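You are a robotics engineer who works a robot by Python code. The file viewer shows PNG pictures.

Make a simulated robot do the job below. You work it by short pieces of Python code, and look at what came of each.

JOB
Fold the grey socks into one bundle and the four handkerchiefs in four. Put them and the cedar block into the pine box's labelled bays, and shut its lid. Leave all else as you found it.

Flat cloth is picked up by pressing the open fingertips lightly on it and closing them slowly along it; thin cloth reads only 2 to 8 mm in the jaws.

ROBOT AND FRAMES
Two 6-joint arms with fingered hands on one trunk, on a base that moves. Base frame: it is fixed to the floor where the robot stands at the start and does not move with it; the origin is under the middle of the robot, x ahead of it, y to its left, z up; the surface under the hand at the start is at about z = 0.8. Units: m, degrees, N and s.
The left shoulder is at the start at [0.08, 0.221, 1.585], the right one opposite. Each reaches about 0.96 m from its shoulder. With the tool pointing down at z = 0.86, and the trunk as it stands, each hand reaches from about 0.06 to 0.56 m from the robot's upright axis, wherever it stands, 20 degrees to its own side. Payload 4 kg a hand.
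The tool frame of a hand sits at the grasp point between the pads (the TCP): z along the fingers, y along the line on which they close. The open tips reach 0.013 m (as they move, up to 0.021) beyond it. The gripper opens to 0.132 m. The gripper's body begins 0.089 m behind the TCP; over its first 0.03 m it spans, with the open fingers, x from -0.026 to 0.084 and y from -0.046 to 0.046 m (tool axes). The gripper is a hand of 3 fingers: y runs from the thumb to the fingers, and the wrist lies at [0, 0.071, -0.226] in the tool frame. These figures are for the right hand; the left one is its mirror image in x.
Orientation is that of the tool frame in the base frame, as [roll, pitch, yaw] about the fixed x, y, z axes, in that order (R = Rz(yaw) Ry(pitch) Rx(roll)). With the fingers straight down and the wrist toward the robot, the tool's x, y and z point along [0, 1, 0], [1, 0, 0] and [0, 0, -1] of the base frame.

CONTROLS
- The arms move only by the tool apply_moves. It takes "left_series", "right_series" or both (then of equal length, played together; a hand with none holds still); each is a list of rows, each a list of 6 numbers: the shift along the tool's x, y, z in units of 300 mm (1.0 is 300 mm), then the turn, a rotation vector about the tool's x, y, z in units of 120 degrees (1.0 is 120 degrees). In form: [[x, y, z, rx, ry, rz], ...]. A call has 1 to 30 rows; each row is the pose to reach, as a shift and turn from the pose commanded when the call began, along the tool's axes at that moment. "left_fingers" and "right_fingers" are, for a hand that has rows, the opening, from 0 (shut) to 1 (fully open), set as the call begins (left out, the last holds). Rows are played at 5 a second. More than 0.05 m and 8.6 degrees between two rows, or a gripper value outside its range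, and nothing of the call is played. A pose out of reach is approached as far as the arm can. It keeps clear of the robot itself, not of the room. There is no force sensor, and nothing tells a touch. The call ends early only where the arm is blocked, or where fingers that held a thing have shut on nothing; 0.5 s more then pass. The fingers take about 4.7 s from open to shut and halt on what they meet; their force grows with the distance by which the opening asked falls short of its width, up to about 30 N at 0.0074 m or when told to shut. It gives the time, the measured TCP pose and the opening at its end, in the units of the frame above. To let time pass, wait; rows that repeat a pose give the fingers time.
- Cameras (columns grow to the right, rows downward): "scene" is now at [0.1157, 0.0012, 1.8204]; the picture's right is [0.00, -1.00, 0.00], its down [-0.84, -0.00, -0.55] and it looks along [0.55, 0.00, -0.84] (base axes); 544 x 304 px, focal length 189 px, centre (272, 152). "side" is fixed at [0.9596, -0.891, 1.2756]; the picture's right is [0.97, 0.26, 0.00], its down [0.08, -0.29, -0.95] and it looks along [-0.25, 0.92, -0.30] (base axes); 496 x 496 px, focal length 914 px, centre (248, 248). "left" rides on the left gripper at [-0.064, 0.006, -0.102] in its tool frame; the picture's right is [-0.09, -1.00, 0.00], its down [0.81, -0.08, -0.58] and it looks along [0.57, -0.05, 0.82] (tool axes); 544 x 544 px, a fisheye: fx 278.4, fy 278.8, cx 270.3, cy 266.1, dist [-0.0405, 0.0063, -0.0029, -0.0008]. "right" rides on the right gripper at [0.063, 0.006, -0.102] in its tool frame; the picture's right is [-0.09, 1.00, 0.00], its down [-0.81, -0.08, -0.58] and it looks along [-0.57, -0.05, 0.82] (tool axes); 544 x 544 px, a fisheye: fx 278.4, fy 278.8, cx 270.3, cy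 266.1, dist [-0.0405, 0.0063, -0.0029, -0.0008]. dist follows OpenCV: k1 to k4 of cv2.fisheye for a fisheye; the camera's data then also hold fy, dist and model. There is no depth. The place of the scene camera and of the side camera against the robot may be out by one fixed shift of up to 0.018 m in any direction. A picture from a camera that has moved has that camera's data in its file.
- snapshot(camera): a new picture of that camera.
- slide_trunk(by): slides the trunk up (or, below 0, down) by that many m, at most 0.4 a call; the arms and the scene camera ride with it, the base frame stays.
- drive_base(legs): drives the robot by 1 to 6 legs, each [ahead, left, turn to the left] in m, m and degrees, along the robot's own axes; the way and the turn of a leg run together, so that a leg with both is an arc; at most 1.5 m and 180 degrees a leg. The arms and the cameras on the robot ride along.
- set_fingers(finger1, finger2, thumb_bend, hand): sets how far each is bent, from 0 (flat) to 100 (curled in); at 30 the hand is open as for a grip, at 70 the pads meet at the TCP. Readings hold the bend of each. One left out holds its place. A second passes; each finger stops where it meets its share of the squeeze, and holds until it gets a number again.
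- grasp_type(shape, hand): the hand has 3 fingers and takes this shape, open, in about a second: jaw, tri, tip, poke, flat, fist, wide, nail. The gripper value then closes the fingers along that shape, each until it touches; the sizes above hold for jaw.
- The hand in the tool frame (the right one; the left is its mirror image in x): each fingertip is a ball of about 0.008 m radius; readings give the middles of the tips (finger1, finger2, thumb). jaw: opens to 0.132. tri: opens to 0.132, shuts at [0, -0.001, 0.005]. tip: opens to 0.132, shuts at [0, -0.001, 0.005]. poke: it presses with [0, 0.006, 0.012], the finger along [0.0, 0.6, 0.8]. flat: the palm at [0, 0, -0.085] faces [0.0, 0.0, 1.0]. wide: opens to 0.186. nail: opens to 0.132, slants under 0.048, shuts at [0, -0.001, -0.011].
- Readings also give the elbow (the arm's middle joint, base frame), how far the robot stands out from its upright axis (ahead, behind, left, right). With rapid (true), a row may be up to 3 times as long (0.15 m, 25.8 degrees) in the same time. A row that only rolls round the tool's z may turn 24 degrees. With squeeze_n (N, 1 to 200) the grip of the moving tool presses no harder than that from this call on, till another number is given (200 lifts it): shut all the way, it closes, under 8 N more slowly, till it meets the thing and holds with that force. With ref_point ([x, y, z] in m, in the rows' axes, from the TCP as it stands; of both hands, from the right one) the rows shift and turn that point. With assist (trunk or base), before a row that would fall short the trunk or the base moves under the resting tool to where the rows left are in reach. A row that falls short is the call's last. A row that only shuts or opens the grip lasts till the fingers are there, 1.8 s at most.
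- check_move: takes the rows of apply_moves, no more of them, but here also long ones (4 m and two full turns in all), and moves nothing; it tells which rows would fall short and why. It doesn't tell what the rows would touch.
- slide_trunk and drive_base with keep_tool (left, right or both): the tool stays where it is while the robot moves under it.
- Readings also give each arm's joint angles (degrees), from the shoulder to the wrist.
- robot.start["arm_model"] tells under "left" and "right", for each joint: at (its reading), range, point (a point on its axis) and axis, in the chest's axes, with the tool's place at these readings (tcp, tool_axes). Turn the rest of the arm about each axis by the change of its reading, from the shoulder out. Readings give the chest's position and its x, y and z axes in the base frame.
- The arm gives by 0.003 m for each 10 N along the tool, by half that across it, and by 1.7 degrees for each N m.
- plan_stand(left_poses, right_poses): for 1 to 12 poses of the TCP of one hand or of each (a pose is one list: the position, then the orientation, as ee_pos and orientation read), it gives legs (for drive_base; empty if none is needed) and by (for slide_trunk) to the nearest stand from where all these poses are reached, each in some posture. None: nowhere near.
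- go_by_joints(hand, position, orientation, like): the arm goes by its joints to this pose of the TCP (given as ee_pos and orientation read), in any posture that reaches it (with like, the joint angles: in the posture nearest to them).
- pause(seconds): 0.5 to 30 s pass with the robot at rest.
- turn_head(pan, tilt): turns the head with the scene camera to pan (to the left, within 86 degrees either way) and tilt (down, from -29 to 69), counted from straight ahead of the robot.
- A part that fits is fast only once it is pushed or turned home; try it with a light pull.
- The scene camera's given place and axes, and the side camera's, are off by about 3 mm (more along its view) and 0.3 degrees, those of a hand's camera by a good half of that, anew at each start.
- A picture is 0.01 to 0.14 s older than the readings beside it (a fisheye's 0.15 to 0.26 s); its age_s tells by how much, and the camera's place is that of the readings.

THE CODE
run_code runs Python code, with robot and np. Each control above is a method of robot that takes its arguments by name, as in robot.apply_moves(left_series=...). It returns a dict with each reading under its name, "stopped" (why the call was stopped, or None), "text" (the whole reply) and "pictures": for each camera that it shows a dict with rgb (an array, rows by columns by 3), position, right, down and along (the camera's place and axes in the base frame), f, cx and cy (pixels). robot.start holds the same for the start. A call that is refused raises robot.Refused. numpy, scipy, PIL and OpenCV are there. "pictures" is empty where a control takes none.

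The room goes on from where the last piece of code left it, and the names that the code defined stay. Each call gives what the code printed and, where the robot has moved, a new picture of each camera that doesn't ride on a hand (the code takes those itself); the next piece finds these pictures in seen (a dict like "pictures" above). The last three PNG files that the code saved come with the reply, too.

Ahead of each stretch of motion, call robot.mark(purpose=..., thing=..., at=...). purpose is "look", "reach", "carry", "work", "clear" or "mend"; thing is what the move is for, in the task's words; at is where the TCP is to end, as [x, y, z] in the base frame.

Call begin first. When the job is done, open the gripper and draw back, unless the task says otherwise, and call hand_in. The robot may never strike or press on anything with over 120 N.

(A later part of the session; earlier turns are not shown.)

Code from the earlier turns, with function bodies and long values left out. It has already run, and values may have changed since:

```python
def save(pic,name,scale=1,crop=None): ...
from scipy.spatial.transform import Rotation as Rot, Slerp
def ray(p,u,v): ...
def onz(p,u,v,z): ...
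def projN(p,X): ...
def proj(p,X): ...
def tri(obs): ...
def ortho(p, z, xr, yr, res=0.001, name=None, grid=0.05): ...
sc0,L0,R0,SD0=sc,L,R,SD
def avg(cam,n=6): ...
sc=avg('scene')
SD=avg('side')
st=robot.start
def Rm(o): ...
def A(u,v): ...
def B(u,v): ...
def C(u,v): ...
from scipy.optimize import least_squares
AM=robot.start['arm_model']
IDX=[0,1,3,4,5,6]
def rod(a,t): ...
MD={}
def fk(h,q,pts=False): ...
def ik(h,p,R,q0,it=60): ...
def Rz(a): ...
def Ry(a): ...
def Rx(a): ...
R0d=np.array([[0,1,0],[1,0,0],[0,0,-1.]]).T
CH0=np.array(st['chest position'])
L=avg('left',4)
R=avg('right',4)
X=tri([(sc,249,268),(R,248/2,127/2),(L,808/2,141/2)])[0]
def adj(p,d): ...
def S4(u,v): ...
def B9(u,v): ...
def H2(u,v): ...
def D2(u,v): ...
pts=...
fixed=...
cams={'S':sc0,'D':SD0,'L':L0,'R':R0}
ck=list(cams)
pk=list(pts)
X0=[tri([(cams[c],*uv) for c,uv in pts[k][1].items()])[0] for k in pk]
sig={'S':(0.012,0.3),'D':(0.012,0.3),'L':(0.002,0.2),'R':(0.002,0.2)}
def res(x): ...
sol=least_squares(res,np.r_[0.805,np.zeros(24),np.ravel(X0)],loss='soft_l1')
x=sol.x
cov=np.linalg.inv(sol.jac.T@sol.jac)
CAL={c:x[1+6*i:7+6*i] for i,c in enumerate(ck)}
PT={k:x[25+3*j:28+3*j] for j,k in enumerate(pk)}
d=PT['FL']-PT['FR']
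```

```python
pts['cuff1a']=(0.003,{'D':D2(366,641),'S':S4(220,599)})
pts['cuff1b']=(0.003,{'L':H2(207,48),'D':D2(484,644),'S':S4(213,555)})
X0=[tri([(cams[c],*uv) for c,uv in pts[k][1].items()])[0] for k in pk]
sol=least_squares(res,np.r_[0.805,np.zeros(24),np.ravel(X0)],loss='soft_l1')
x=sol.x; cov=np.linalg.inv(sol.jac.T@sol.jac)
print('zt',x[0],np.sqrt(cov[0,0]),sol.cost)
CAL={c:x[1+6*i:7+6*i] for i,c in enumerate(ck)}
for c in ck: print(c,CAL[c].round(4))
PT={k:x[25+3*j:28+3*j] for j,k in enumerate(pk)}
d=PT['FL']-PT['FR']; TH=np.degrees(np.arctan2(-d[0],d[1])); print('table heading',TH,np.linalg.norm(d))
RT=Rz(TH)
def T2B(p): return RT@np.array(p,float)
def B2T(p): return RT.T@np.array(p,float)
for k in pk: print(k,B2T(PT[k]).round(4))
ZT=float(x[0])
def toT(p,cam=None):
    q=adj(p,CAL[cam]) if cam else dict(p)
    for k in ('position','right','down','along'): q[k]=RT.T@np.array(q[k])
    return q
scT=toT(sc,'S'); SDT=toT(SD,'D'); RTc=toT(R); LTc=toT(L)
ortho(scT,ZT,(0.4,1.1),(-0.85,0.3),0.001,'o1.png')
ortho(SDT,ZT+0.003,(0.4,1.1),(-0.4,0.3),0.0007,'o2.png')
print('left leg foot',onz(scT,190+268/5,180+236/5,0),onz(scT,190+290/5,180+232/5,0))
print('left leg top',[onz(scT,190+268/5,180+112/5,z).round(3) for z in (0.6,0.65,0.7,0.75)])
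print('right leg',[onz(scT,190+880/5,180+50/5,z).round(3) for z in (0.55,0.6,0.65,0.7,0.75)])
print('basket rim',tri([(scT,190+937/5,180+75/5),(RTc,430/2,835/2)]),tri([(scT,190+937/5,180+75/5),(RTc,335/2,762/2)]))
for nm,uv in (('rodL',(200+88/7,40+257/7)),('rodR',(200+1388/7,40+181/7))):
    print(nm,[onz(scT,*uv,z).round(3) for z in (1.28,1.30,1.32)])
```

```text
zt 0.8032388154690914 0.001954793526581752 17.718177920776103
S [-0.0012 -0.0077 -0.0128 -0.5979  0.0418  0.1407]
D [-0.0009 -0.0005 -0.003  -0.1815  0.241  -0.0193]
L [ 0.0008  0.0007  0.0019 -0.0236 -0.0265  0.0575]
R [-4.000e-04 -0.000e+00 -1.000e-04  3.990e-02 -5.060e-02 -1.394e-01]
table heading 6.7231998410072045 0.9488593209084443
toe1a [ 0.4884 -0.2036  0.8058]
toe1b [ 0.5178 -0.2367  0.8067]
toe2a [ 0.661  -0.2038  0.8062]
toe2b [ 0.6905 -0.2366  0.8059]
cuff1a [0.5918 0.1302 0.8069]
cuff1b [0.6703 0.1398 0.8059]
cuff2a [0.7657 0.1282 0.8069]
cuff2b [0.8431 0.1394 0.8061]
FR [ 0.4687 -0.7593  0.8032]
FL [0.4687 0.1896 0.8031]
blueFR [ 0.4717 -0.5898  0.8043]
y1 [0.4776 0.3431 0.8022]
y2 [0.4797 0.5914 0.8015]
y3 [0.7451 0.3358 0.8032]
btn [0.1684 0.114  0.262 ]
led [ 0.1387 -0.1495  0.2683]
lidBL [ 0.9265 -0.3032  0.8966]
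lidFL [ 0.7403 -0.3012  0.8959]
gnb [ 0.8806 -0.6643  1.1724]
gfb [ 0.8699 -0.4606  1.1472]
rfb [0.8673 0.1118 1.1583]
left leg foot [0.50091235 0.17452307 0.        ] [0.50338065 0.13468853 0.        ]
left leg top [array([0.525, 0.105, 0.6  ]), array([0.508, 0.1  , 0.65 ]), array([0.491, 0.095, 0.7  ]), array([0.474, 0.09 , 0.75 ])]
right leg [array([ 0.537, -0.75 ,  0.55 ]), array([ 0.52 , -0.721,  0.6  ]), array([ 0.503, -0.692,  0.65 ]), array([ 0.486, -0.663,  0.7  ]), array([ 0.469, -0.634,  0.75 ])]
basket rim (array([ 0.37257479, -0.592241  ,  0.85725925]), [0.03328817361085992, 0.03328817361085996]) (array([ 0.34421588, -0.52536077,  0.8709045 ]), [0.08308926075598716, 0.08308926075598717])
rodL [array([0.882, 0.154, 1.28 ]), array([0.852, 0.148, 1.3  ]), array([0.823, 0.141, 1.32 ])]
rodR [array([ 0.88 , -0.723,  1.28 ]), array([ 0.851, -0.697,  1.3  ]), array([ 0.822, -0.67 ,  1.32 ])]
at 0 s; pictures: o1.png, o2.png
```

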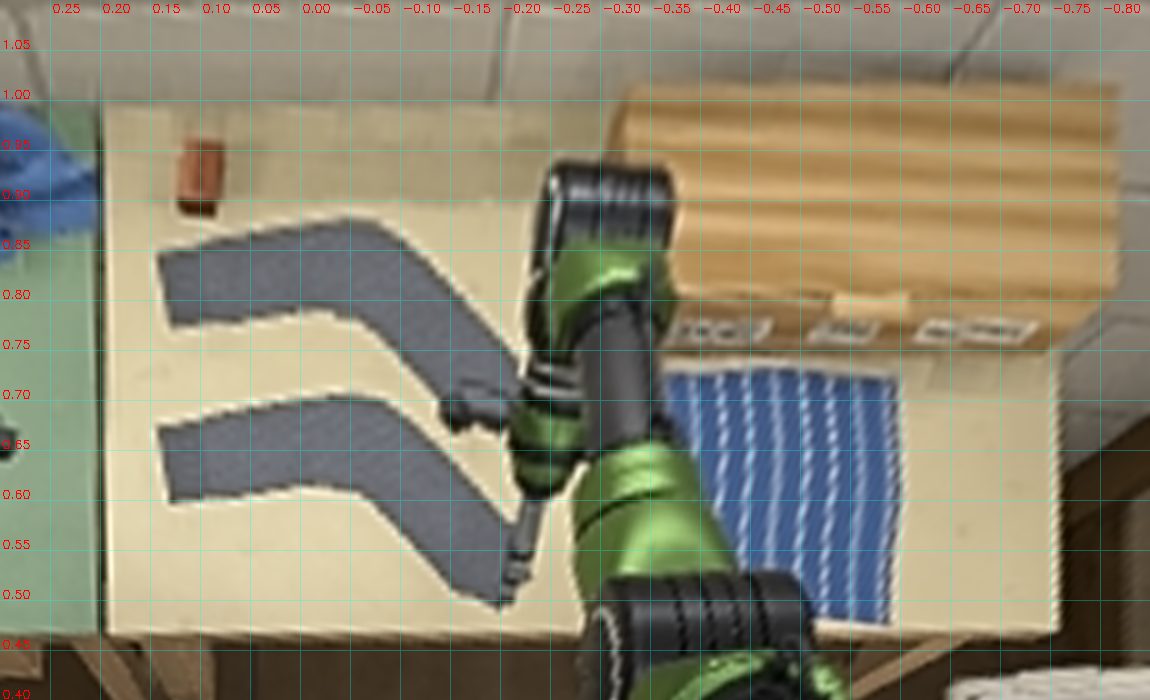

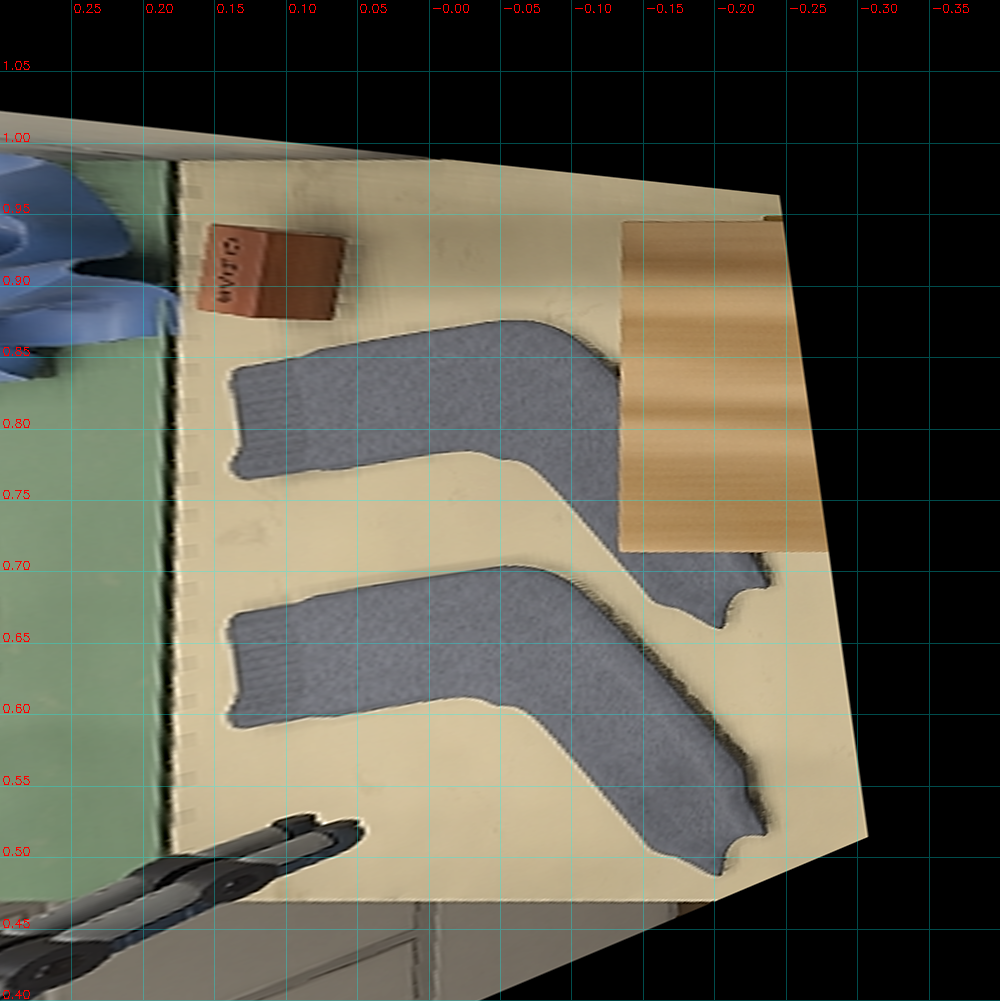

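```python
from scipy.interpolate import CubicSpline, PchipInterpolator
HS=('left','right')
ST={'r':st}
CMD={}
def meas(h,r=None):
    r=r or ST['r']; return B2T(r[h+'_ee_pos']),RT.T@Rm(r[h+'_orientation'])
def sync(hs=HS):
    for h in hs: CMD[h]=meas(h)
sync()
def qnow(h): return np.array(ST['r'][h+'_joint angles'])[IDX]
def chest():
    r=ST['r']; return B2T(r['chest position']),RT.T@np.array(r['chest axes']).T
def ori(yaw,lean=0,side=0):
    # yaw: heading of the thumb->fingers line; lean: fingers tip toward +u; side: fingers tip toward +v
    return Rx(side)@Ry(-lean)@Rz(yaw)@R0d
def tips(h,r=None):
    r=r or ST['r']; p,R=meas(h,r); return np.array([p+R@np.array(t) for t in r[h+'_fingertips']])
def rang(Ra,Rb): return np.degrees(Rot.from_matrix(Ra.T@Rb).magnitude())
def show(hs=HS):
    r=ST['r']
    print('t',r['time_s'],'stopped',r['stopped'],'base',B2T(r['robot x, y, heading'][:2]+[0])[:2].round(4),round(r['robot x, y, heading'][2]-TH,2),'chest z',r['chest position'][2])
    for h in hs:
        p,R=meas(h); print(h,'p',p.round(4),'err mm',((p-CMD[h][0])*1000).round(1),'deg %.2f'%rang(R,CMD[h][1]),'w',r[h+'_gripper_width'],'bend',r[h+'_bend'],'q',qnow(h))
        print('   tips',tips(h).round(4).tolist(),'tool',r[h+'_fingertips'])
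def iks(h,p,R,stand,dz,q0=None,n=1):
    ch=np.array([stand[0]+0.004,stand[1],1.585+dz]); out=[]
    rs=np.random.RandomState(0); rng=MD[h]['rng']
    for i in range(24):
        q=np.array([0,30,60,rs.uniform(-160,160),rs.uniform(-110,110),rs.uniform(-170,170)])
        q,e,m=ik(h,np.array(p)-ch,R,q)
        q=(q+180)%360-180; m=np.minimum(q-rng[:,0],rng[:,1]-q).min()
        if e<1e-3 and q[2]>0 and abs(q[0])<110 and not any(np.abs(q-o[0]).max()<3 for o in out): out.append((q,m))
    return [(o[0].round().astype(int).tolist(),int(o[1])) for o in sorted(out,key=lambda o:-o[1])]
stand=(0.33,-0.19)
tests=[('lid0','right',(0.73,-0.527,0.90),ori(0,90)),('lid1','right',(0.93,-0.527,1.08),ori(0,105)),
('cuffF','left',(0.805,0.09,0.82),ori(97)),('toeF','right',(0.71,-0.185,0.82),ori(-133)),
('cuffN','left',(0.635,0.09,0.82),ori(97)),('toeN','right',(0.535,-0.185,0.82),ori(-133)),('toeNup','right',(0.6,-0.185,0.95),ori(-133)),
('rodL180','left',(0.88,-0.19,1.28),ori(180)),('rodR180','right',(0.88,-0.37,1.28),ori(180)),
('rodL180s','left',(0.88,-0.19,1.28),ori(180,0,-15)),('rodR180s','right',(0.88,-0.37,1.28),ori(180,0,15)),
('rodL0','left',(0.88,-0.19,1.28),ori(0,60)),('rodR0','right',(0.88,-0.37,1.28),ori(0,60)),
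('rodL0s','left',(0.88,-0.19,1.28),ori(0,30,-45)),('rodR0s','right',(0.88,-0.37,1.28),ori(0,30,45)),
('tabL180','left',(0.6,-0.1,0.82),ori(180)),('tabR180','right',(0.6,-0.28,0.82),ori(180)),
('bay1','right',(0.83,-0.45,0.84),ori(-90)),('bay3','right',(0.83,-0.70,0.84),ori(-90)),('cedar','left',(0.91,0.09,0.825),ori(90))]
for dz in (0,-0.1):
    print('dz',dz)
    for nm,h,p,R_ in tests: print(' ',nm,iks(h,p,R_,stand,dz))
```

```text
dz 0
  lid0 [([51, -19, 70, 73, -39, -107], 46), ([51, -19, 70, -107, 38, 73], 46)]
  lid1 [([22, -8, 84, 58, -24, -66], 57), ([22, -8, 84, -122, 24, 114], 42)]
  cuffF [([19, 12, 52, 40, -78, 65], 37), ([19, 12, 52, -140, 78, -115], 24)]
  toeF [([-35, -5, 73, 16, -30, 157], 15), ([-35, -5, 73, -164, 30, -23], 0)]
  cuffN [([31, -13, 81, 36, -87, 58], 27), ([31, -13, 81, -144, 87, -122], 19)]
  toeN [([-67, -22, 87, -26, -29, -142], 29), ([-67, -22, 87, 154, 29, 38], 9)]
  toeNup [([-51, -24, 111, -3, -48, -175], -2), ([-51, -24, 111, 177, 48, 5], -12)]
  rodL180 [([-29, 27, 112, -18, -103, -161], 10), ([-29, 27, 112, 162, 103, 19], 2)]
  rodR180 [([-6, 21, 123, -4, -104, -176], -4), ([-6, 21, 123, 176, 104, 4], -12)]
  rodL180s [([-22, 24, 117, -3, -99, -154], 16), ([-22, 24, 117, 177, 99, 26], -12)]
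  rodR180s [([2, 20, 123, 13, -102, -169], 2), ([2, 20, 123, -167, 102, 11], -2)]
  rodL0 [([-35, 13, 124, -13, -120, 27], -5), ([-35, 13, 124, 167, 120, -153], -5)]
  rodR0 [([-8, 4, 136, -3, -121, 6], -5), ([-8, 4, 136, 177, 121, -174], -12)]
  rodL0s [([-8, 17, 116, 57, -122, 41], -7), ([-8, 17, 116, -123, 122, -139], -7)]
  rodR0s [([16, 19, 113, -114, 137, -151], -22), ([16, 19, 113, 66, -137, 29], -22)]
  tabL180 [([-48, -24, 88, -43, -44, -106], 42), ([-48, -24, 88, 137, 44, 74], 27)]
  tabR180 [([-48, -24, 88, -43, -44, -106], 42), ([-48, -24, 88, 137, 44, 74], 27)]
  bay1 [([15, 15, 52, 39, -82, 64], 33), ([15, 15, 52, -141, 82, -116], 22)]
  bay3 []
  cedar []
dz -0.1
  lid0 [([51, -29, 96, 56, -46, -84], 36), ([51, -29, 96, -124, 46, 96], 36)]
  lid1 [([22, -11, 104, 36, -35, -41], 42), ([22, -11, 104, -144, 35, 139], 20)]
  cuffF [([19, 5, 79, 39, -93, 78], 21), ([19, 5, 79, -141, 93, -102], 21)]
  toeF [([-35, -11, 96, 11, -47, 163], 8), ([-35, -11, 96, -169, 47, -17], -5)]
  cuffN [([31, -19, 103, 37, -101, 68], 14), ([31, -19, 103, -143, 101, -112], 14)]
  toeN [([-66, -28, 109, -18, -44, -152], 20), ([-66, -28, 109, 162, 44, 28], 1)]
  toeNup [([-51, -24, 128, -3, -65, -176], -3), ([-51, -24, 128, 177, 65, 4], -13)]
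  rodL180 [([-29, 39, 114, -20, -115, -166], 0), ([-29, 39, 114, 160, 115, 14], 0)]
  rodR180 [([-6, 35, 124, -4, -119, -178], -5), ([-6, 35, 124, 176, 119, 2], -11)]
  rodL180s [([-22, 36, 119, -3, -113, -155], 2), ([-22, 36, 119, 177, 113, 25], -12)]
  rodR180s [([2, 33, 125, -165, 117, 15], -2), ([2, 33, 125, 15, -117, -165], -2)]
  rodL0 [([-35, 25, 128, -16, -136, 22], -21), ([-35, 25, 128, 164, 136, -158], -21)]
  rodR0 [([-8, 20, 141, 176, 140, -176], -25), ([-8, 20, 141, -4, -140, 4], -25)]
  rodL0s [([-8, 28, 120, 67, -129, 57], -14), ([-8, 28, 120, -113, 129, -123], -14)]
  rodR0s [([16, 29, 117, -97, 141, -129], -26), ([16, 29, 117, 83, -141, 51], -26)]
  tabL180 [([-48, -30, 110, -35, -56, -119], 36), ([-48, -30, 110, 145, 56, 61], 18)]
  tabR180 [([-48, -30, 110, -35, -56, -119], 36), ([-48, -30, 110, 145, 56, 61], 18)]
  bay1 [([15, 9, 78, -141, 97, -103], 17), ([15, 9, 78, 39, -97, 77], 17)]
  bay3 [([41, 32, 43, -150, 102, -131], 12), ([41, 32, 43, 30, -102, 49], 12)]
  cedar [([15, 25, 53, 38, -90, 71], 25), ([15, 25, 53, -142, 90, -109], 22)]
at 0 s; pictures: none, as the robot has not moved
```

```python
stand=(0.21,-0.07)
tests=[('lid0','right',(0.73,-0.527,0.90),ori(0,90)),('lid1','right',(0.93,-0.527,1.08),ori(0,105)),
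('cuffF','left',(0.805,0.09,0.82),ori(97)),('cuffFup','left',(0.805,0.09,0.93),ori(97)),('toeF','right',(0.71,-0.185,0.82),ori(-133)),
('cuffN','left',(0.635,0.09,0.82),ori(97)),('cuffNup','left',(0.68,0.09,0.93),ori(97)),('toeN','right',(0.535,-0.185,0.82),ori(-133)),('toeNup','right',(0.6,-0.185,0.95),ori(-133)),
('rodL180s','left',(0.88,0.09,1.28),ori(-165,0,-15)),('rodR180s','right',(0.88,-0.09,1.28),ori(165,0,15)),
('rodL180up','left',(0.86,0.09,1.42),ori(-165,15,-15)),('rodR180up','right',(0.86,-0.09,1.42),ori(165,15,15)),
('tabL180','left',(0.6,0.09,0.82),ori(-165)),('tabR180','right',(0.6,-0.09,0.82),ori(165)),
('tab90','right',(0.6,0,0.82),ori(90)),('tab-90','right',(0.6,0,0.82),ori(-90)),
('bay1','right',(0.83,-0.45,0.84),ori(-90)),('bay1','right',(0.83,-0.45,0.84),ori(90)),('bay1','right',(0.79,-0.41,0.84),ori(150)),('bay3','right',(0.83,-0.70,0.84),ori(-90)),('cedar','left',(0.91,0.09,0.825),ori(90,15))]
for dz in (-0.05,-0.12):
    print('dz',dz)
    for nm,h,p,R_ in tests: print(' ',nm,iks(h,p,R_,stand,dz))
```

```text
dz -0.05
  lid0 [([48, -1, 64, 59, -41, -87], 59), ([48, -1, 64, -121, 41, 93], 42)]
  lid1 [([30, 15, 65, 58, -33, -67], 62), ([30, 15, 65, -122, 33, 113], 41)]
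  cuffF [([1, 29, 36, 44, -67, 77], 34), ([1, 29, 36, -136, 67, -103], 27)]
  cuffFup [([1, 20, 69, 40, -86, 94], 29), ([1, 20, 69, -140, 86, -86], 23)]
  toeF [([-8, 2, 74, 33, -48, 125], 46), ([-8, 2, 74, -147, 48, -55], 16)]
  cuffN [([2, -4, 81, 41, -77, 86], 38), ([2, -4, 81, -139, 77, -94], 25)]
  cuffNup [([2, 0, 95, 40, -91, 98], 24), ([2, 0, 95, -140, 91, -82], 23)]
  toeN [([-16, -23, 97, 30, -42, 132], 39), ([-16, -23, 97, -150, 42, -48], 13)]
  toeNup [([-12, -18, 115, 24, -65, 141], 30), ([-12, -18, 115, -156, 65, -39], 8)]
  rodL180s [([-2, 39, 99, 1, -100, -157], 14), ([-2, 39, 99, -179, 100, 23], -15)]
  rodR180s [([-17, 42, 93, -9, -98, -147], 16), ([-17, 42, 93, 171, 98, 33], -7)]
  rodL180up [([-3, 47, 114, -3, -108, -155], 6), ([-3, 47, 114, 177, 108, 25], -12)]
  rodR180up [([-21, 49, 108, -18, -105, -148], 9), ([-21, 49, 108, 162, 105, 32], 1)]
  tabL180 [([-18, -16, 92, -30, -45, -132], 40), ([-18, -16, 92, 150, 45, 48], 13)]
  tabR180 [([-42, -6, 83, -39, -59, -108], 55), ([-42, -6, 83, 141, 59, 72], 22)]
  tab90 [([-50, 21, 49, -25, -101, -39], 13), ([-50, 21, 49, 155, 101, 141], 9)]
  tab-90 [([-36, 3, 73, 39, -57, 110], 57), ([-36, 3, 73, -141, 57, -70], 22)]
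  bay1 []
  bay1 [([9, 43, 14, -47, -60, -73], 11), ([9, 43, 14, 133, 59, 107], 11), ([9, 44, 10, -48, -58, -71], 8), ([9, 45, 10, 132, 58, 109], 7)]
  bay1 [([11, 13, 64, -19, -40, -150], 21), ([11, 13, 64, 161, 40, 30], 3)]
  bay3 []
  cedar []
dz -0.12
  lid0 [([48, -7, 83, 48, -49, -72], 59), ([48, -7, 83, -132, 49, 108], 32)]
  lid1 [([30, 13, 80, 44, -41, -51], 67), ([30, 13, 80, -136, 41, 129], 28)]
  cuffF [([1, 22, 60, 41, -80, 89], 34), ([1, 22, 60, -140, 80, -91], 24)]
  cuffFup [([1, 20, 81, 40, -95, 102], 20), ([1, 20, 81, -140, 95, -78], 20)]
  toeF [([-8, -1, 89, 28, -59, 133], 38), ([-8, -1, 89, -152, 59, -47], 11)]
  cuffN [([2, -7, 96, 40, -86, 94], 29), ([2, -7, 96, -140, 86, -86], 23)]
  cuffNup [([2, 1, 106, 40, -100, 105], 15), ([2, 1, 106, -140, 100, -75], 15)]
  toeN [([-16, -27, 112, 25, -52, 139], 33), ([-16, -27, 112, -155, 52, -41], 9)]
  toeNup [([-12, -16, 126, 22, -77, 146], 21), ([-12, -16, 126, -158, 77, -34], 6)]
  rodL180s [([-2, 47, 99, 1, -108, -157], 7), ([-2, 47, 99, -179, 108, 23], -15)]
  rodR180s [([-17, 50, 93, -9, -105, -148], 9), ([-17, 50, 93, 171, 105, 32], -7)]
  rodL180up [([-3, 57, 110, -4, -114, -156], 0), ([-3, 57, 110, 176, 114, 24], -12)]
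  rodR180up [([-21, 58, 104, -18, -111, -150], 4), ([-21, 58, 104, 162, 111, 30], 2)]
  tabL180 [([-18, -19, 106, -25, -55, -138], 33), ([-18, -19, 106, 155, 55, 42], 9)]
  tabR180 [([-42, -8, 97, -35, -69, -116], 45), ([-42, -8, 97, 145, 69, 64], 19)]
  tab90 [([-49, 16, 68, 153, 114, 135], 0), ([-49, 16, 69, -27, -114, -45], 0)]
  tab-90 [([-35, 0, 89, 35, -67, 118], 47), ([-36, 0, 89, -145, 67, -62], 18)]
  bay1 [([23, 40, 32, 36, -90, 61], 24), ([23, 40, 32, -144, 90, -119], 20)]
  bay1 [([9, 29, 52, -41, -77, -91], 37), ([9, 29, 52, 139, 77, 89], 24)]
  bay1 [([11, 10, 80, -16, -53, -155], 16), ([11, 10, 80, 164, 53, 25], 0)]
  bay3 []
  cedar [([1, 35, 37, 45, -67, 67], 35), ([1, 35, 38, -135, 67, -113], 28)]
at 0 s; pictures: none, as the robot has not moved
```

```python
from scipy.spatial.transform import RotationSpline
def ease(n,a=0.3,b=0.3):
    t=(np.arange(n*20)+.5)/(n*20); v=np.ones_like(t)
    if a>0: v=np.minimum(v,np.sin(np.clip(t/a,0,1)*np.pi/2))
    if b>0: v=np.minimum(v,np.sin(np.clip((1-t)/b,0,1)*np.pi/2))
    s=np.cumsum(v); return (s/s[-1])[19::20]
def curve(W,knots=None):
    P=np.array([w[0] for w in W],float); Rs=Rot.from_matrix(np.array([w[1] for w in W]))
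    if knots is None:
        d=[max(np.linalg.norm(P[i+1]-P[i])/0.05,rang(W[i][1],W[i+1][1])/8.6,1e-3) for i in range(len(W)-1)]
        knots=np.r_[0,np.cumsum(d)]
    k=np.array(knots,float)/knots[-1]
    fp=PchipInterpolator(k,P)
    rv=np.array([(Rs[0].inv()*r).as_rotvec() for r in Rs])
    if np.linalg.norm(rv,axis=1).max()<2.6:
        fr=PchipInterpolator(k,rv); f=lambda s:(Rs[0]*Rot.from_rotvec(fr(s))).as_matrix()
    else:
        sl=Slerp(k,Rs); f=lambda s:sl(np.clip(s,0,1)).as_matrix()
    return lambda s:(fp(s),f(s))
def plan(wl=None,wr=None,v=0.22,w=38,n=None,knots=None,a=0.3,b=0.3,start=None):
    start=start or CMD
    cs={h:curve([start[h]]+[(np.array(p,float),R_) for p,R_ in W],knots) for h,W in (('left',wl),('right',wr)) if W}
    for m in ([n] if n else range(2,200)):
        out={h:[c(s) for s in ease(m,a,b)] for h,c in cs.items()}; ok=True
        for h,ps in out.items():
            q=[start[h]]+ps
            if max(np.linalg.norm(q[i+1][0]-q[i][0]) for i in range(m))>v/5 or max(rang(q[i][1],q[i+1][1]) for i in range(m))>w/5: ok=False
        if ok or n: return out
def cat(*pl):
    hs=set(h for p in pl for h in p); out={h:[] for h in hs}
    for p in pl:
        n=len(next(iter(p.values())))
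        for h in hs: out[h]+=p[h] if h in p else [out[h][-1] if out[h] else CMD[h]]*n
    return out
def ends(pl): 
    d=dict(CMD); d.update({h:pl[h][-1] for h in pl}); return d
def rows(h,ps):
    p0,R_=CMD[h]
    return [[float(x) for x in np.r_[R_.T@(p-p0)/0.3,np.degrees(Rot.from_matrix(R_.T@Rr).as_rotvec())/120]] for p,Rr in ps]
def sim(pl,verbose=True,dz=0,q0=None):
    cp,cR=chest(); cp=cp+[0,0,dz]; res={}
    for h,ps in pl.items():
        q=qnow(h) if q0 is None else q0[h]; mm=999; mj=0; worst=None; emax=0; Q=[]
        for i,(p,R_) in enumerate(ps):
            q2,e,m=ik(h,cR.T@(p-cp),cR.T@R_,q); mj=max(mj,np.abs(q2-q).max()); q=q2; emax=max(emax,e); Q.append(q)
            if m<mm: mm=m; worst=(i,q.round())
        res[h]=Q
        if verbose: print('sim',h,'n',len(ps),'margin %.0f'%mm,worst,'max joint step %.0f'%mj,'err %.4f'%emax,'end',q.round())
    return res
def chk(pl):
    r=robot.check_move(**{h+'_series':rows(h,ps[:30]) for h,ps in pl.items()}); print('check:',r['text'][:700]); return r
PICS={}
def go(pl,lf=None,rf=None,quiet=False,**kw):
    n=len(next(iter(pl.values())))
    parts=int(np.ceil(n/30)); cuts=np.linspace(0,n,parts+1).round().astype(int)
    for i0,i1 in zip(cuts[:-1],cuts[1:]):
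        args={h+'_series':rows(h,ps[i0:i1]) for h,ps in pl.items()}
        if lf is not None and i0==0: args['left_fingers']=float(np.clip(lf/0.132,0,1))
        if rf is not None and i0==0: args['right_fingers']=float(np.clip(rf/0.132,0,1))
        r=robot.apply_moves(**args,**kw); ST['r']=r
        for h,ps in pl.items(): CMD[h]=ps[i1-1]
        if r['stopped']:
            print('STOPPED',r['text'][:600]); show(list(pl)); sync(list(pl)); return r
    if not quiet: show([h for h in HS if h in pl])
    return r
def mark(purpose,thing,at): robot.mark(purpose=purpose,thing=thing,at=[float(x) for x in T2B(at)])
def base():
    b=ST['r']['robot x, y, heading']; return B2T([b[0],b[1],0])[:2],b[2]-TH
def drive(u,v,**kw):
    b,hd=base(); d=Rz(-hd)[:2,:2]@(np.array([u,v])-b); t=-hd
    d=Rz(-t/2)[:2,:2]@d
    r=robot.drive_base(legs=[[float(d[0]),float(d[1]),float(t)]],**kw); ST['r']=r; sync(); show(); return r
def trunk(by,**kw):
    r=robot.slide_trunk(by=float(by),**kw); ST['r']=r; sync(); show(); return r
def rel(p,R_,stand,dz):
    # pose wanted after the drive -> pose to take now
    b,hd=base(); M=Rz(hd)
    return np.r_[b,0]+M@(np.array(p)-[stand[0],stand[1],dz]),M@R_
def snap(cam,n=1):
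    p=avg(cam,n) if n>1 else robot.snapshot(camera=cam)['pictures'][cam]
    return toT(p,{'scene':'S','side':'D'}.get(cam))
pl=plan([rel((0.72,0.10,0.92),ori(97),stand,-0.05)],[rel((0.62,-0.527,0.95),ori(0,80),stand,-0.05)])
sim(pl); chk(pl);
```

```text
sim left n 17 margin -4 (5, array([  13.,   21.,   60.,   12., -119.,   19.])) max joint step 9 err 0.0001 end [  2.   6.  86.  40. -89.  95.]
sim right n 17 margin -1 (2, array([  -6.,   20.,   64.,    4., -116.,    7.])) max joint step 11 err 0.0001 end [ 63. -15.  94.  40. -64. -76.]
check: left hand would fall short: row 3, 4, 5, 6, 7, 8, 9, 10, 11, 12, 13, 14, 15, 16 (row 3: joint 5 at its end (1 is at the shoulder); short by 0.01 m and 4.0 degrees; another posture of the arm reaches the last pose; with assist the robot looks for a place from which the rows are in reach)
right hand would fall short: row 2, 3, 4, 5, 6 (row 2: joint 5 at its end (1 is at the shoulder); short by 0.013 m and 3.0 degrees; another posture of the arm reaches the last pose; with assist the robot looks for a place from which the rows are in reach)
left fingertips at the last pose, as now bent (base frame): [[0.512, 0.242, 0.966], [0.489, 0.239, 0.966], [0.519, 0.093, 0.967]]
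right fingertips at the la
at 0 s; pictures: scene, side
```

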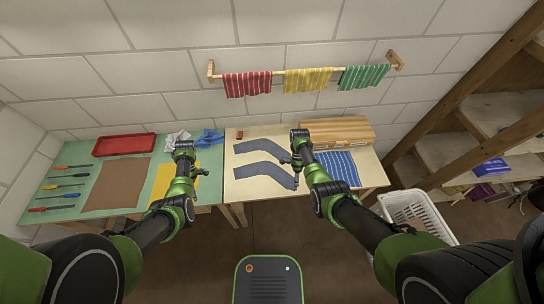

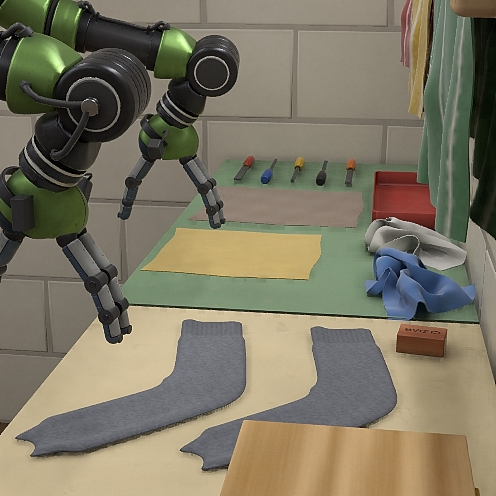

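```python
eL=rel((0.72,0.10,0.92),ori(97),stand,-0.05); eR=rel((0.62,-0.527,0.95),ori(0,80),stand,-0.05)
pl=plan([(np.array([0.545,0.24,0.93]),ori(40,12)),eL],[(np.array([0.50,-0.29,0.955]),ori(-6,38)),eR])
Q=sim(pl); c=chk(pl)
if 'fall short' not in c['text']:
    mark('reach','pine box lid',(0.62,-0.527,0.95))
    go(pl,lf=0.05,rf=0.04)
    drive(*stand)
    trunk(-0.05)
    R1=snap('right',3); L1=snap('left',3); save(R1,'a.png',2); save(L1,'b.png',2)
```

```text
sim left n 17 margin 1 (2, array([  17.,   22.,   56.,   -4., -114.,   -9.])) max joint step 9 err 0.0001 end [  2.   6.  86.  40. -89.  95.]
sim right n 17 margin 0 (0, array([  -9.,   30.,   46.,    6., -115.,    9.])) max joint step 12 err 0.0001 end [ 63. -15.  94.  40. -64. -76.]
check: every row is in reach
left fingertips at the last pose, as now bent (base frame): [[0.512, 0.242, 0.966], [0.489, 0.239, 0.966], [0.519, 0.093, 0.967]]
right fingertips at the last pose, as now bent (base frame): [[0.427, -0.448, 1.073], [0.427, -0.472, 1.073], [0.4, -0.46, 0.926]]
t 4.8 stopped None base [ 0.0006 -0.0024] -6.72 chest z 1.5852
left p [0.5257 0.1067 0.971 ] err mm [-1.3 -0.   1. ] deg 0.46 w 0.0496 bend [55.0, 55.0, 55.0] q [  2.3   5.7  87.6  39.8 -89.3  95.3]
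   tips [[0.5375, 0.1392, 0.9662], [0.5146, 0.1386, 0.9663], [0.5255, 0.0727, 0.9669]] tool [[-0.0118, 0.0325, 0.0049], [0.0111, 0.0319, 0.0047], [0.0003, -0.034, 0.004]]
right p [ 0.3528 -0.5045  1.0001] err mm [-1.5 -0.2  0.1] deg 0.14 w 0.0407 bend [58.0, 58.0, 58.0] q [ 63.8 -15.2  93.9  39.8 -64.7 -76.9]
   tips [[0.3643, -0.4938, 1.027], [0.3614, -0.5174, 1.027], [0.3515, -0.5049, 0.971]] tool [[0.012, 0.0282, 0.0054], [-0.0118, 0.0283, 0.0052], [-0.0006, -0.0289, 0.0039]]
t 7.5 stopped None base [ 0.2084 -0.0692] -0.02 chest z 1.5852
left p [0.7175 0.0994 0.9714] err mm [0. 0. 0.] deg 0.00 w 0.0496 bend [55.0, 55.0, 55.0] q [  2.3   5.8  87.4  39.8 -89.5  95.4]
   tips [[0.7254, 0.1331, 0.9666], [0.7027, 0.1298, 0.9667], [0.7212, 0.0656, 0.9673]] tool [[-0.0118, 0.0325, 0.0049], [0.0111, 0.0319, 0.0047], [0.0003, -0.034, 0.004]]
right p [ 0.6173 -0.5275  1.0006] err mm [0. 0. 0.] deg 0.00 w 0.0407 bend [58.0, 58.0, 58.0] q [ 63.8 -15.2  93.9  39.8 -64.8 -76.9]
   tips [[0.6274, -0.5155, 1.0275], [0.6273, -0.5393, 1.0276], [0.6162, -0.528, 0.9715]] tool [[0.012, 0.0282, 0.0054], [-0.0118, 0.0283, 0.0052], [-0.0006, -0.0289, 0.0039]]
t 8.8 stopped None base [ 0.2084 -0.0692] -0.02 chest z 1.5356
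left p [0.7177 0.0992 0.9212] err mm [0. 0. 0.] deg 0.00 w 0.0496 bend [55.0, 55.0, 55.0] q [  2.2   5.8  87.4  39.8 -89.4  95.4]
   tips [[0.7256, 0.1328, 0.9164], [0.703, 0.1295, 0.9165], [0.7215, 0.0654, 0.9171]] tool [[-0.0118, 0.0325, 0.0049], [0.0111, 0.0319, 0.0047], [0.0003, -0.034, 0.004]]
right p [ 0.6176 -0.5272  0.9506] err mm [0. 0. 0.] deg 0.00 w 0.0407 bend [58.0, 58.0, 58.0] q [ 63.8 -15.2  93.9  39.8 -64.8 -76.9]
   tips [[0.6278, -0.5153, 0.9775], [0.6276, -0.5391, 0.9776], [0.6165, -0.5278, 0.9215]] tool [[0.012, 0.0282, 0.0054], [-0.0118, 0.0283, 0.0052], [-0.0006, -0.0289, 0.0039]]
at 9 s; pictures: scene, side, a.png, b.png
```

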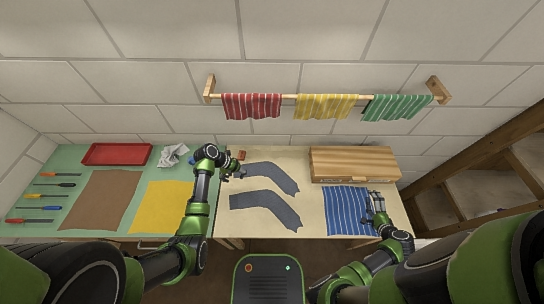

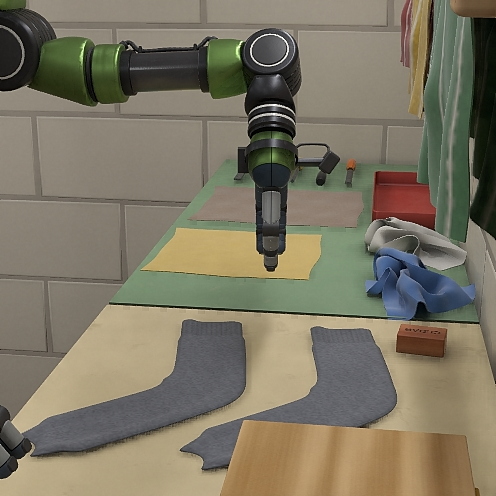

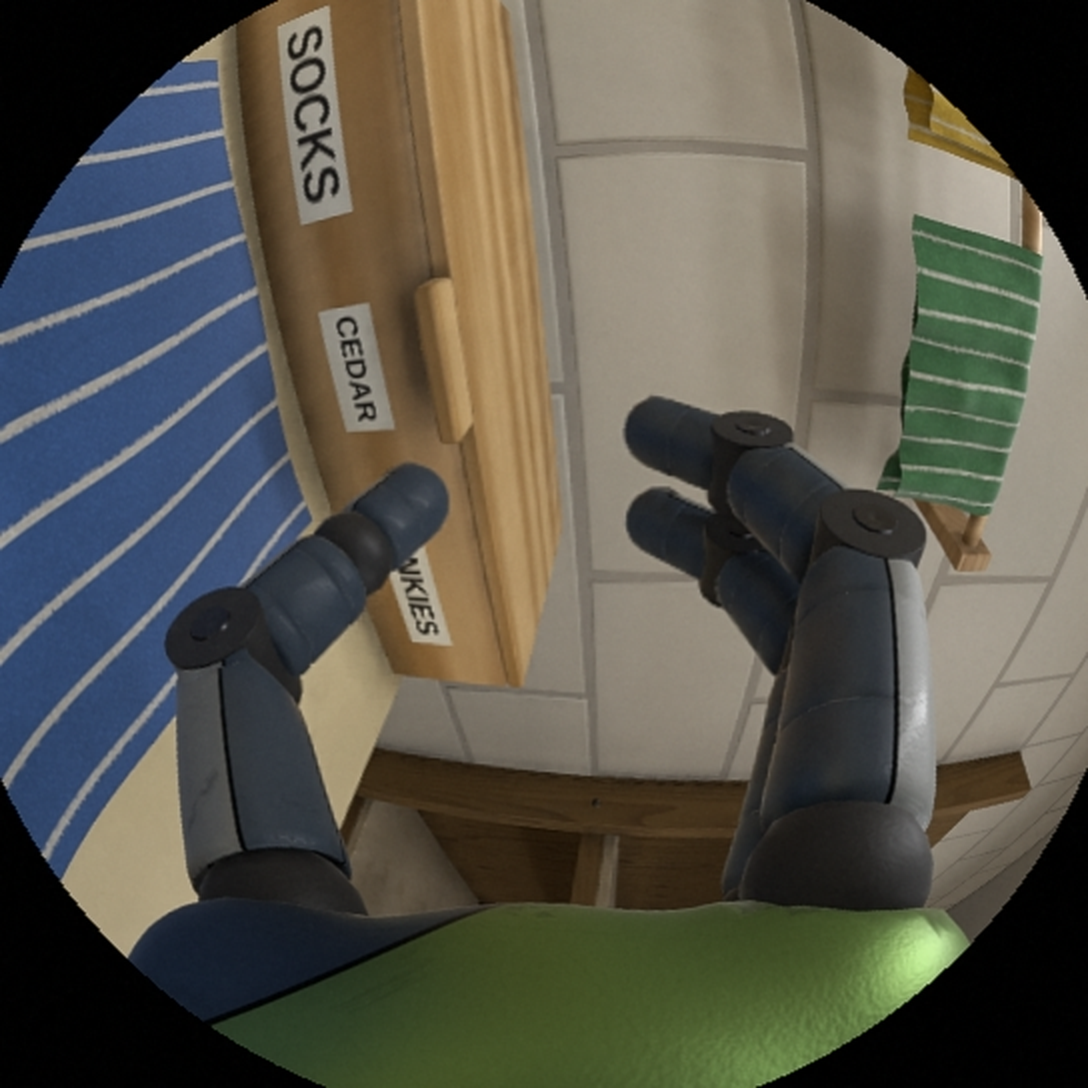

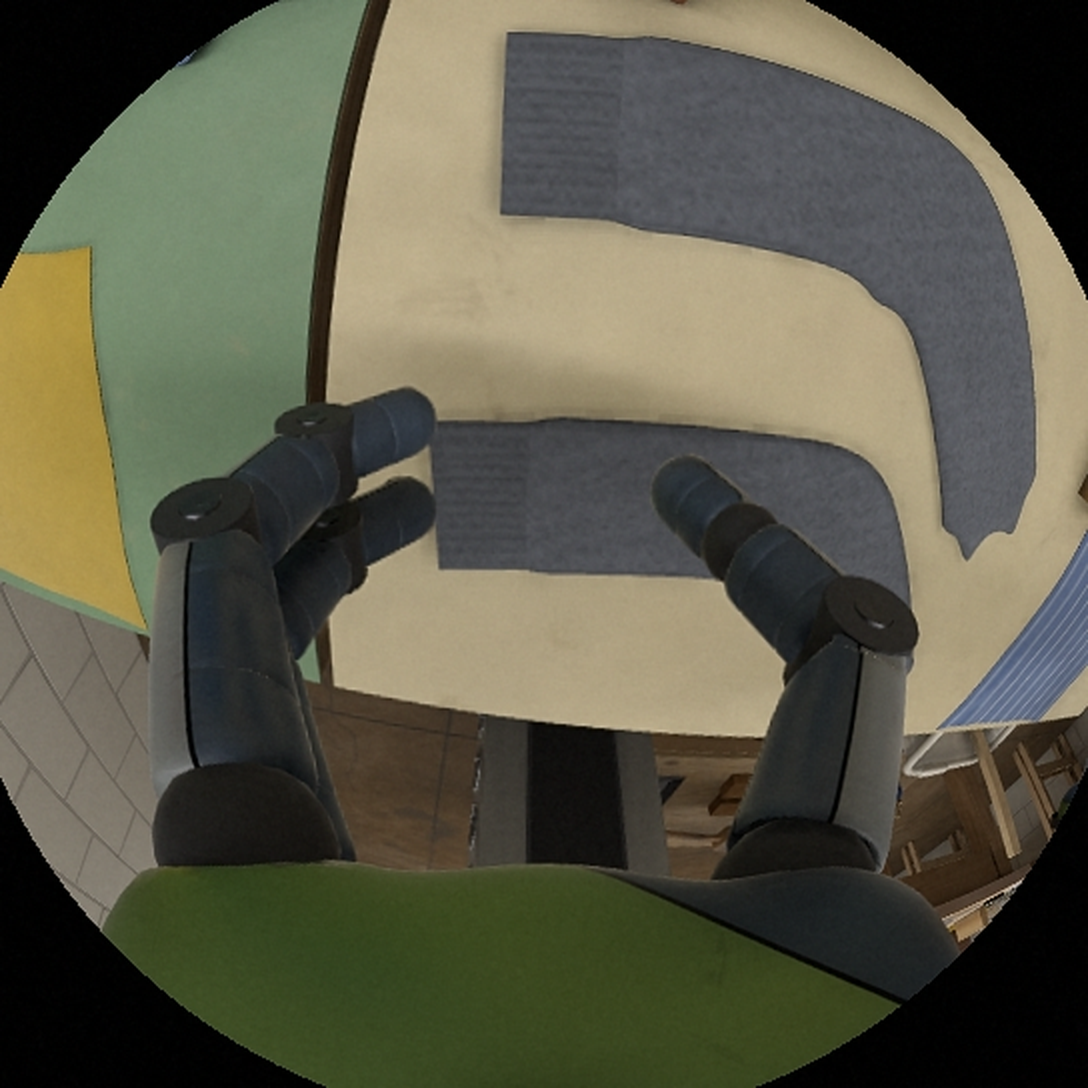

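```python
S1=snap('scene',4); D1=snap('side',3)
save(R1,'a.png',6,(150,110,290,260))
save(S1,'b.png',9,(295,135,415,245))
def onu(p,u_,v_,U):
    o,d=ray(p,u_,v_); return o+d*(U-o[0])/d[0]
def onv(p,u_,v_,V):
    o,d=ray(p,u_,v_); return o+d*(V-o[1])/d[1]
print('box bottom front',[onz(R1,*H2(*q),ZT).round(4) for q in ((238,50),(252,200),(285,370),(325,495),(398,674))])
for nm,q in (('lid top FR',(524,687)),('lid bottom FR',(506,685)),('seam',(414,150)),('lid top front',(432,150)),('tab root top L',(451,279)),('tab root top R',(473,424))):
    print(nm,onu(R1,*H2(*q),0.741).round(4))
print('lid back right',onz(R1,*H2(560,540),0.896))
# cuff corners again
for nm,a_,b_ in (('c2b',(507,32),(740,657)),('c2a',(500,213),(622,655)),('c1a',(440,568),(366,641)),('toe2a',(968,560),(361,899))):
    print(nm,tri([(L1,*H2(*a_)),(D1,*D2(*b_))]),onz(L1,*H2(*a_),0.806).round(4))
print(proj(D1,tips('left')[2]),proj(R1,tips('right')[2])*2,proj(R1,tips('right')[0])*2,proj(L1,tips('left')[2])*2,proj(L1,tips('left')[0])*2)
ortho(L1,0.806,(0.45,0.95),(-0.3,0.25),0.0005,'c.png');
```

```text
box bottom front [array([ 0.7373, -0.3524,  0.8032]), array([ 0.7356, -0.4376,  0.8032]), array([ 0.7332, -0.5255,  0.8032]), array([ 0.7359, -0.5991,  0.8032]), array([ 0.7423, -0.7515,  0.8032])]
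lid top FR [ 0.741  -0.7493  0.8959]
lid bottom FR [ 0.741  -0.7488  0.8837]
seam [ 0.741  -0.436   0.8849]
lid top front [ 0.741  -0.4377  0.8926]
tab root top L [ 0.741  -0.4958  0.8933]
tab root top R [ 0.741  -0.5641  0.8932]
lid back right [ 0.90119912 -0.74629923  0.896     ]
c2b (array([0.84465571, 0.13925257, 0.80667641]), [0.0016142355704801244, 0.0016142355704802226]) [0.8465 0.1396 0.806 ]
c2a (array([0.76785827, 0.12579727, 0.80875055]), [0.0021019604387119864, 0.0021019604387116173]) [0.7698 0.1261 0.806 ]
c1a (array([0.59497774, 0.12618989, 0.8071361 ]), [0.0032381225434838777, 0.0032381225434838286]) [0.5982 0.1258 0.806 ]
toe2a (array([ 0.66311909, -0.20112404,  0.80339649]), [0.002791539575873044, 0.0027915395758728537]) [ 0.6676 -0.1959  0.806 ]
[272.62259844 262.747274  ] [416.10923545 502.62568662] [667.49467957 428.93777783] [686.87127001 504.26829838] [395.03652496 430.6019314 ]
at 9 s; pictures: a.png, b.png, c.png
```

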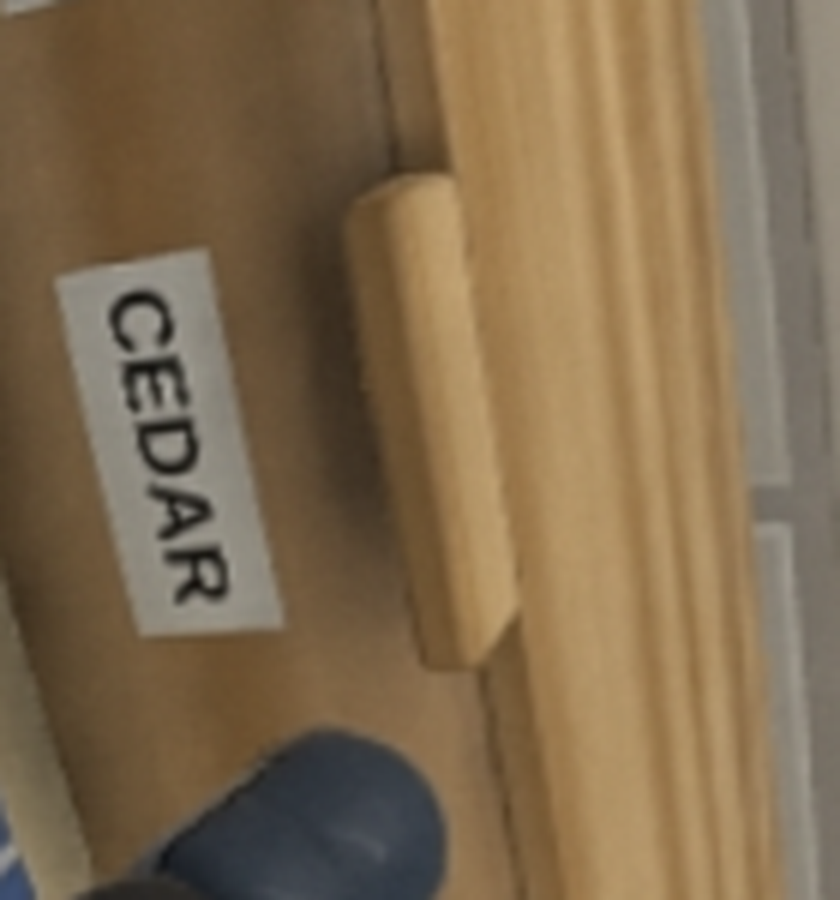

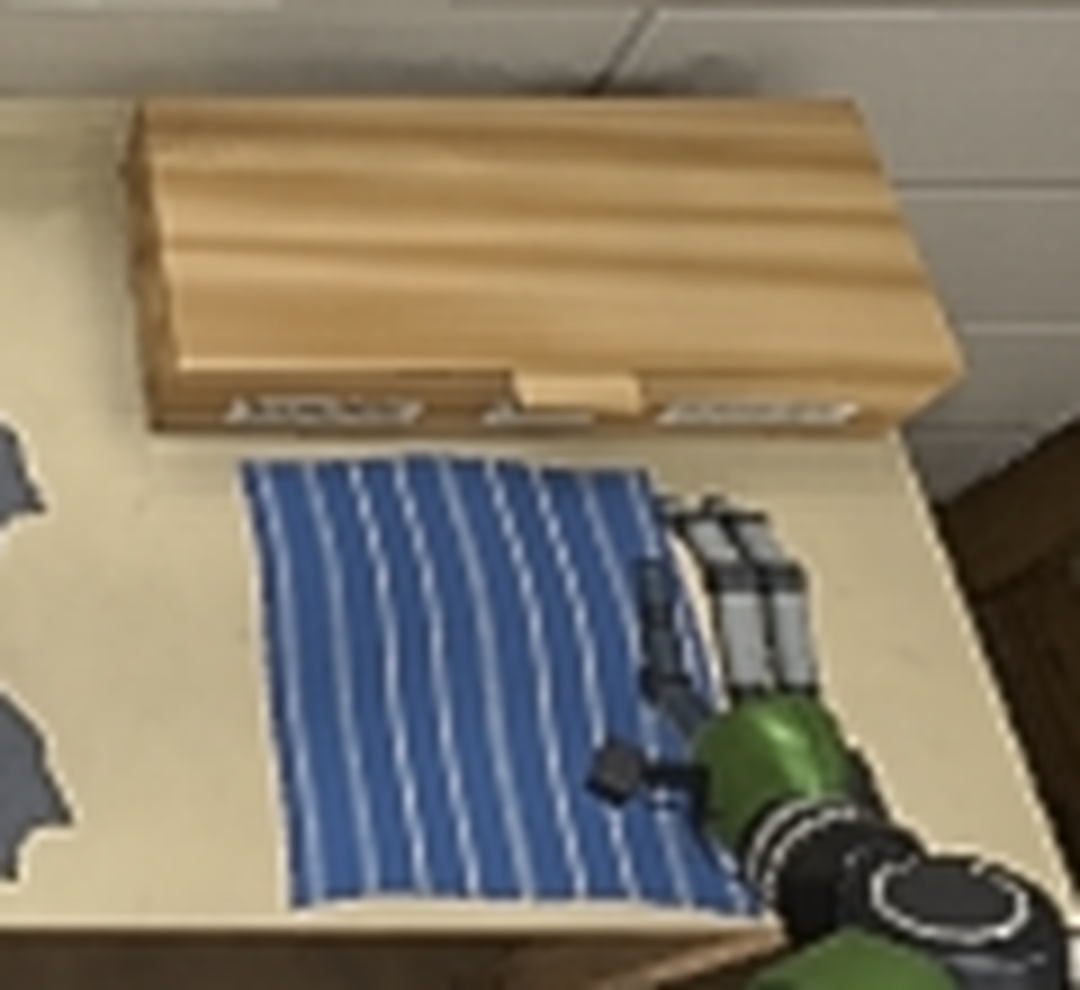

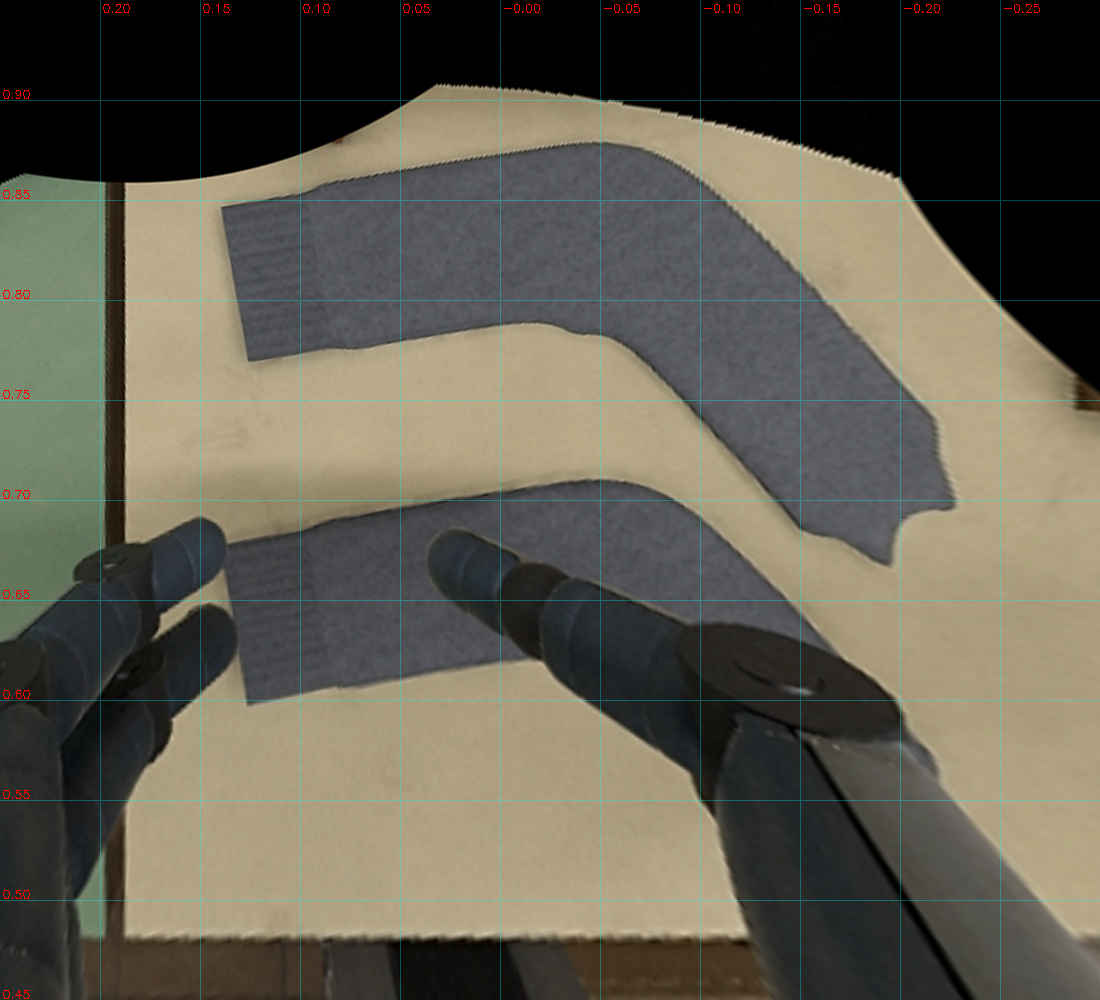

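```python
print('tab FR top',onv(R1,230,220.8,-0.564).round(4),'bottom',onv(R1,220.3,221.2,-0.564).round(4))
print('green bottom',[onu(R1,*H2(*q),0.872).round(3) for q in ((916,215),(915,300),(905,400),(893,492))],'top',[onu(R1,*H2(*q),0.875).round(3) for q in ((1042,258),(990,513))])
print(tri([(R1,*H2(916,215)),(D1,370+188/4,728/4)]),tri([(R1,*H2(893,492)),(D1,370+385/4,968/4)]))
p,R_=meas('right')
def intool(pic,u_,v_,xp,p,R_):
    o,d=ray(pic,u_,v_); o=R_.T@(o-p); d=R_.T@d; return o+d*(xp-o[0])/d[0]
print('distal',intool(R1,*H2(753,428),0.021,p,R_).round(4),'mid',intool(R1,*H2(871,517),0.0225,p,R_).round(4),'edge',intool(R1,*H2(924,520),0.0225,p,R_).round(4),'thumb mid',intool(R1,*H2(211,626),0.0115,p,R_).round(4),'thumb distal',intool(R1,*H2(350,550),0.0,p,R_).round(4))
save(D1,'a.png',5,(400,400,496,496)); save(D1,'b.png',4,(220,20,350,280))
print(tri([(S1,295+180/9,135+362/9),(D1,487/2,841/2)]),tri([(S1,295+146/9,135+102/9),(D1,931/2,871/2)]))
```

```text
tab FR top [ 0.722 -0.564  0.893] bottom [ 0.7218 -0.564   0.8841]
green bottom [array([ 0.872, -0.461,  1.157]), array([ 0.872, -0.521,  1.159]), array([ 0.872, -0.595,  1.162]), array([ 0.872, -0.671,  1.169])] top [array([ 0.875, -0.465,  1.281]), array([ 0.875, -0.688,  1.281])]
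(array([ 0.86816743, -0.46187868,  1.15078965]), [0.003646818403173131, 0.0036468184031728385]) (array([ 0.88000623, -0.67593515,  1.17453875]), [0.001400123912999539, 0.00140012391299937])
distal [ 0.021   0.0401 -0.0146] mid [ 0.0225  0.0473 -0.0467] edge [ 0.0225  0.0562 -0.0485] thumb mid [ 0.0115 -0.0526 -0.048 ] thumb distal [ 0.     -0.0402 -0.0135]
(array([ 0.74181499, -0.30048088,  0.89640885]), [0.001753752507861477, 0.001753752507861802]) (array([ 0.92532505, -0.30091027,  0.89414287]), [0.0019053865507905716, 0.0019053865507908517])
at 9 s; pictures: a.png, b.png
```

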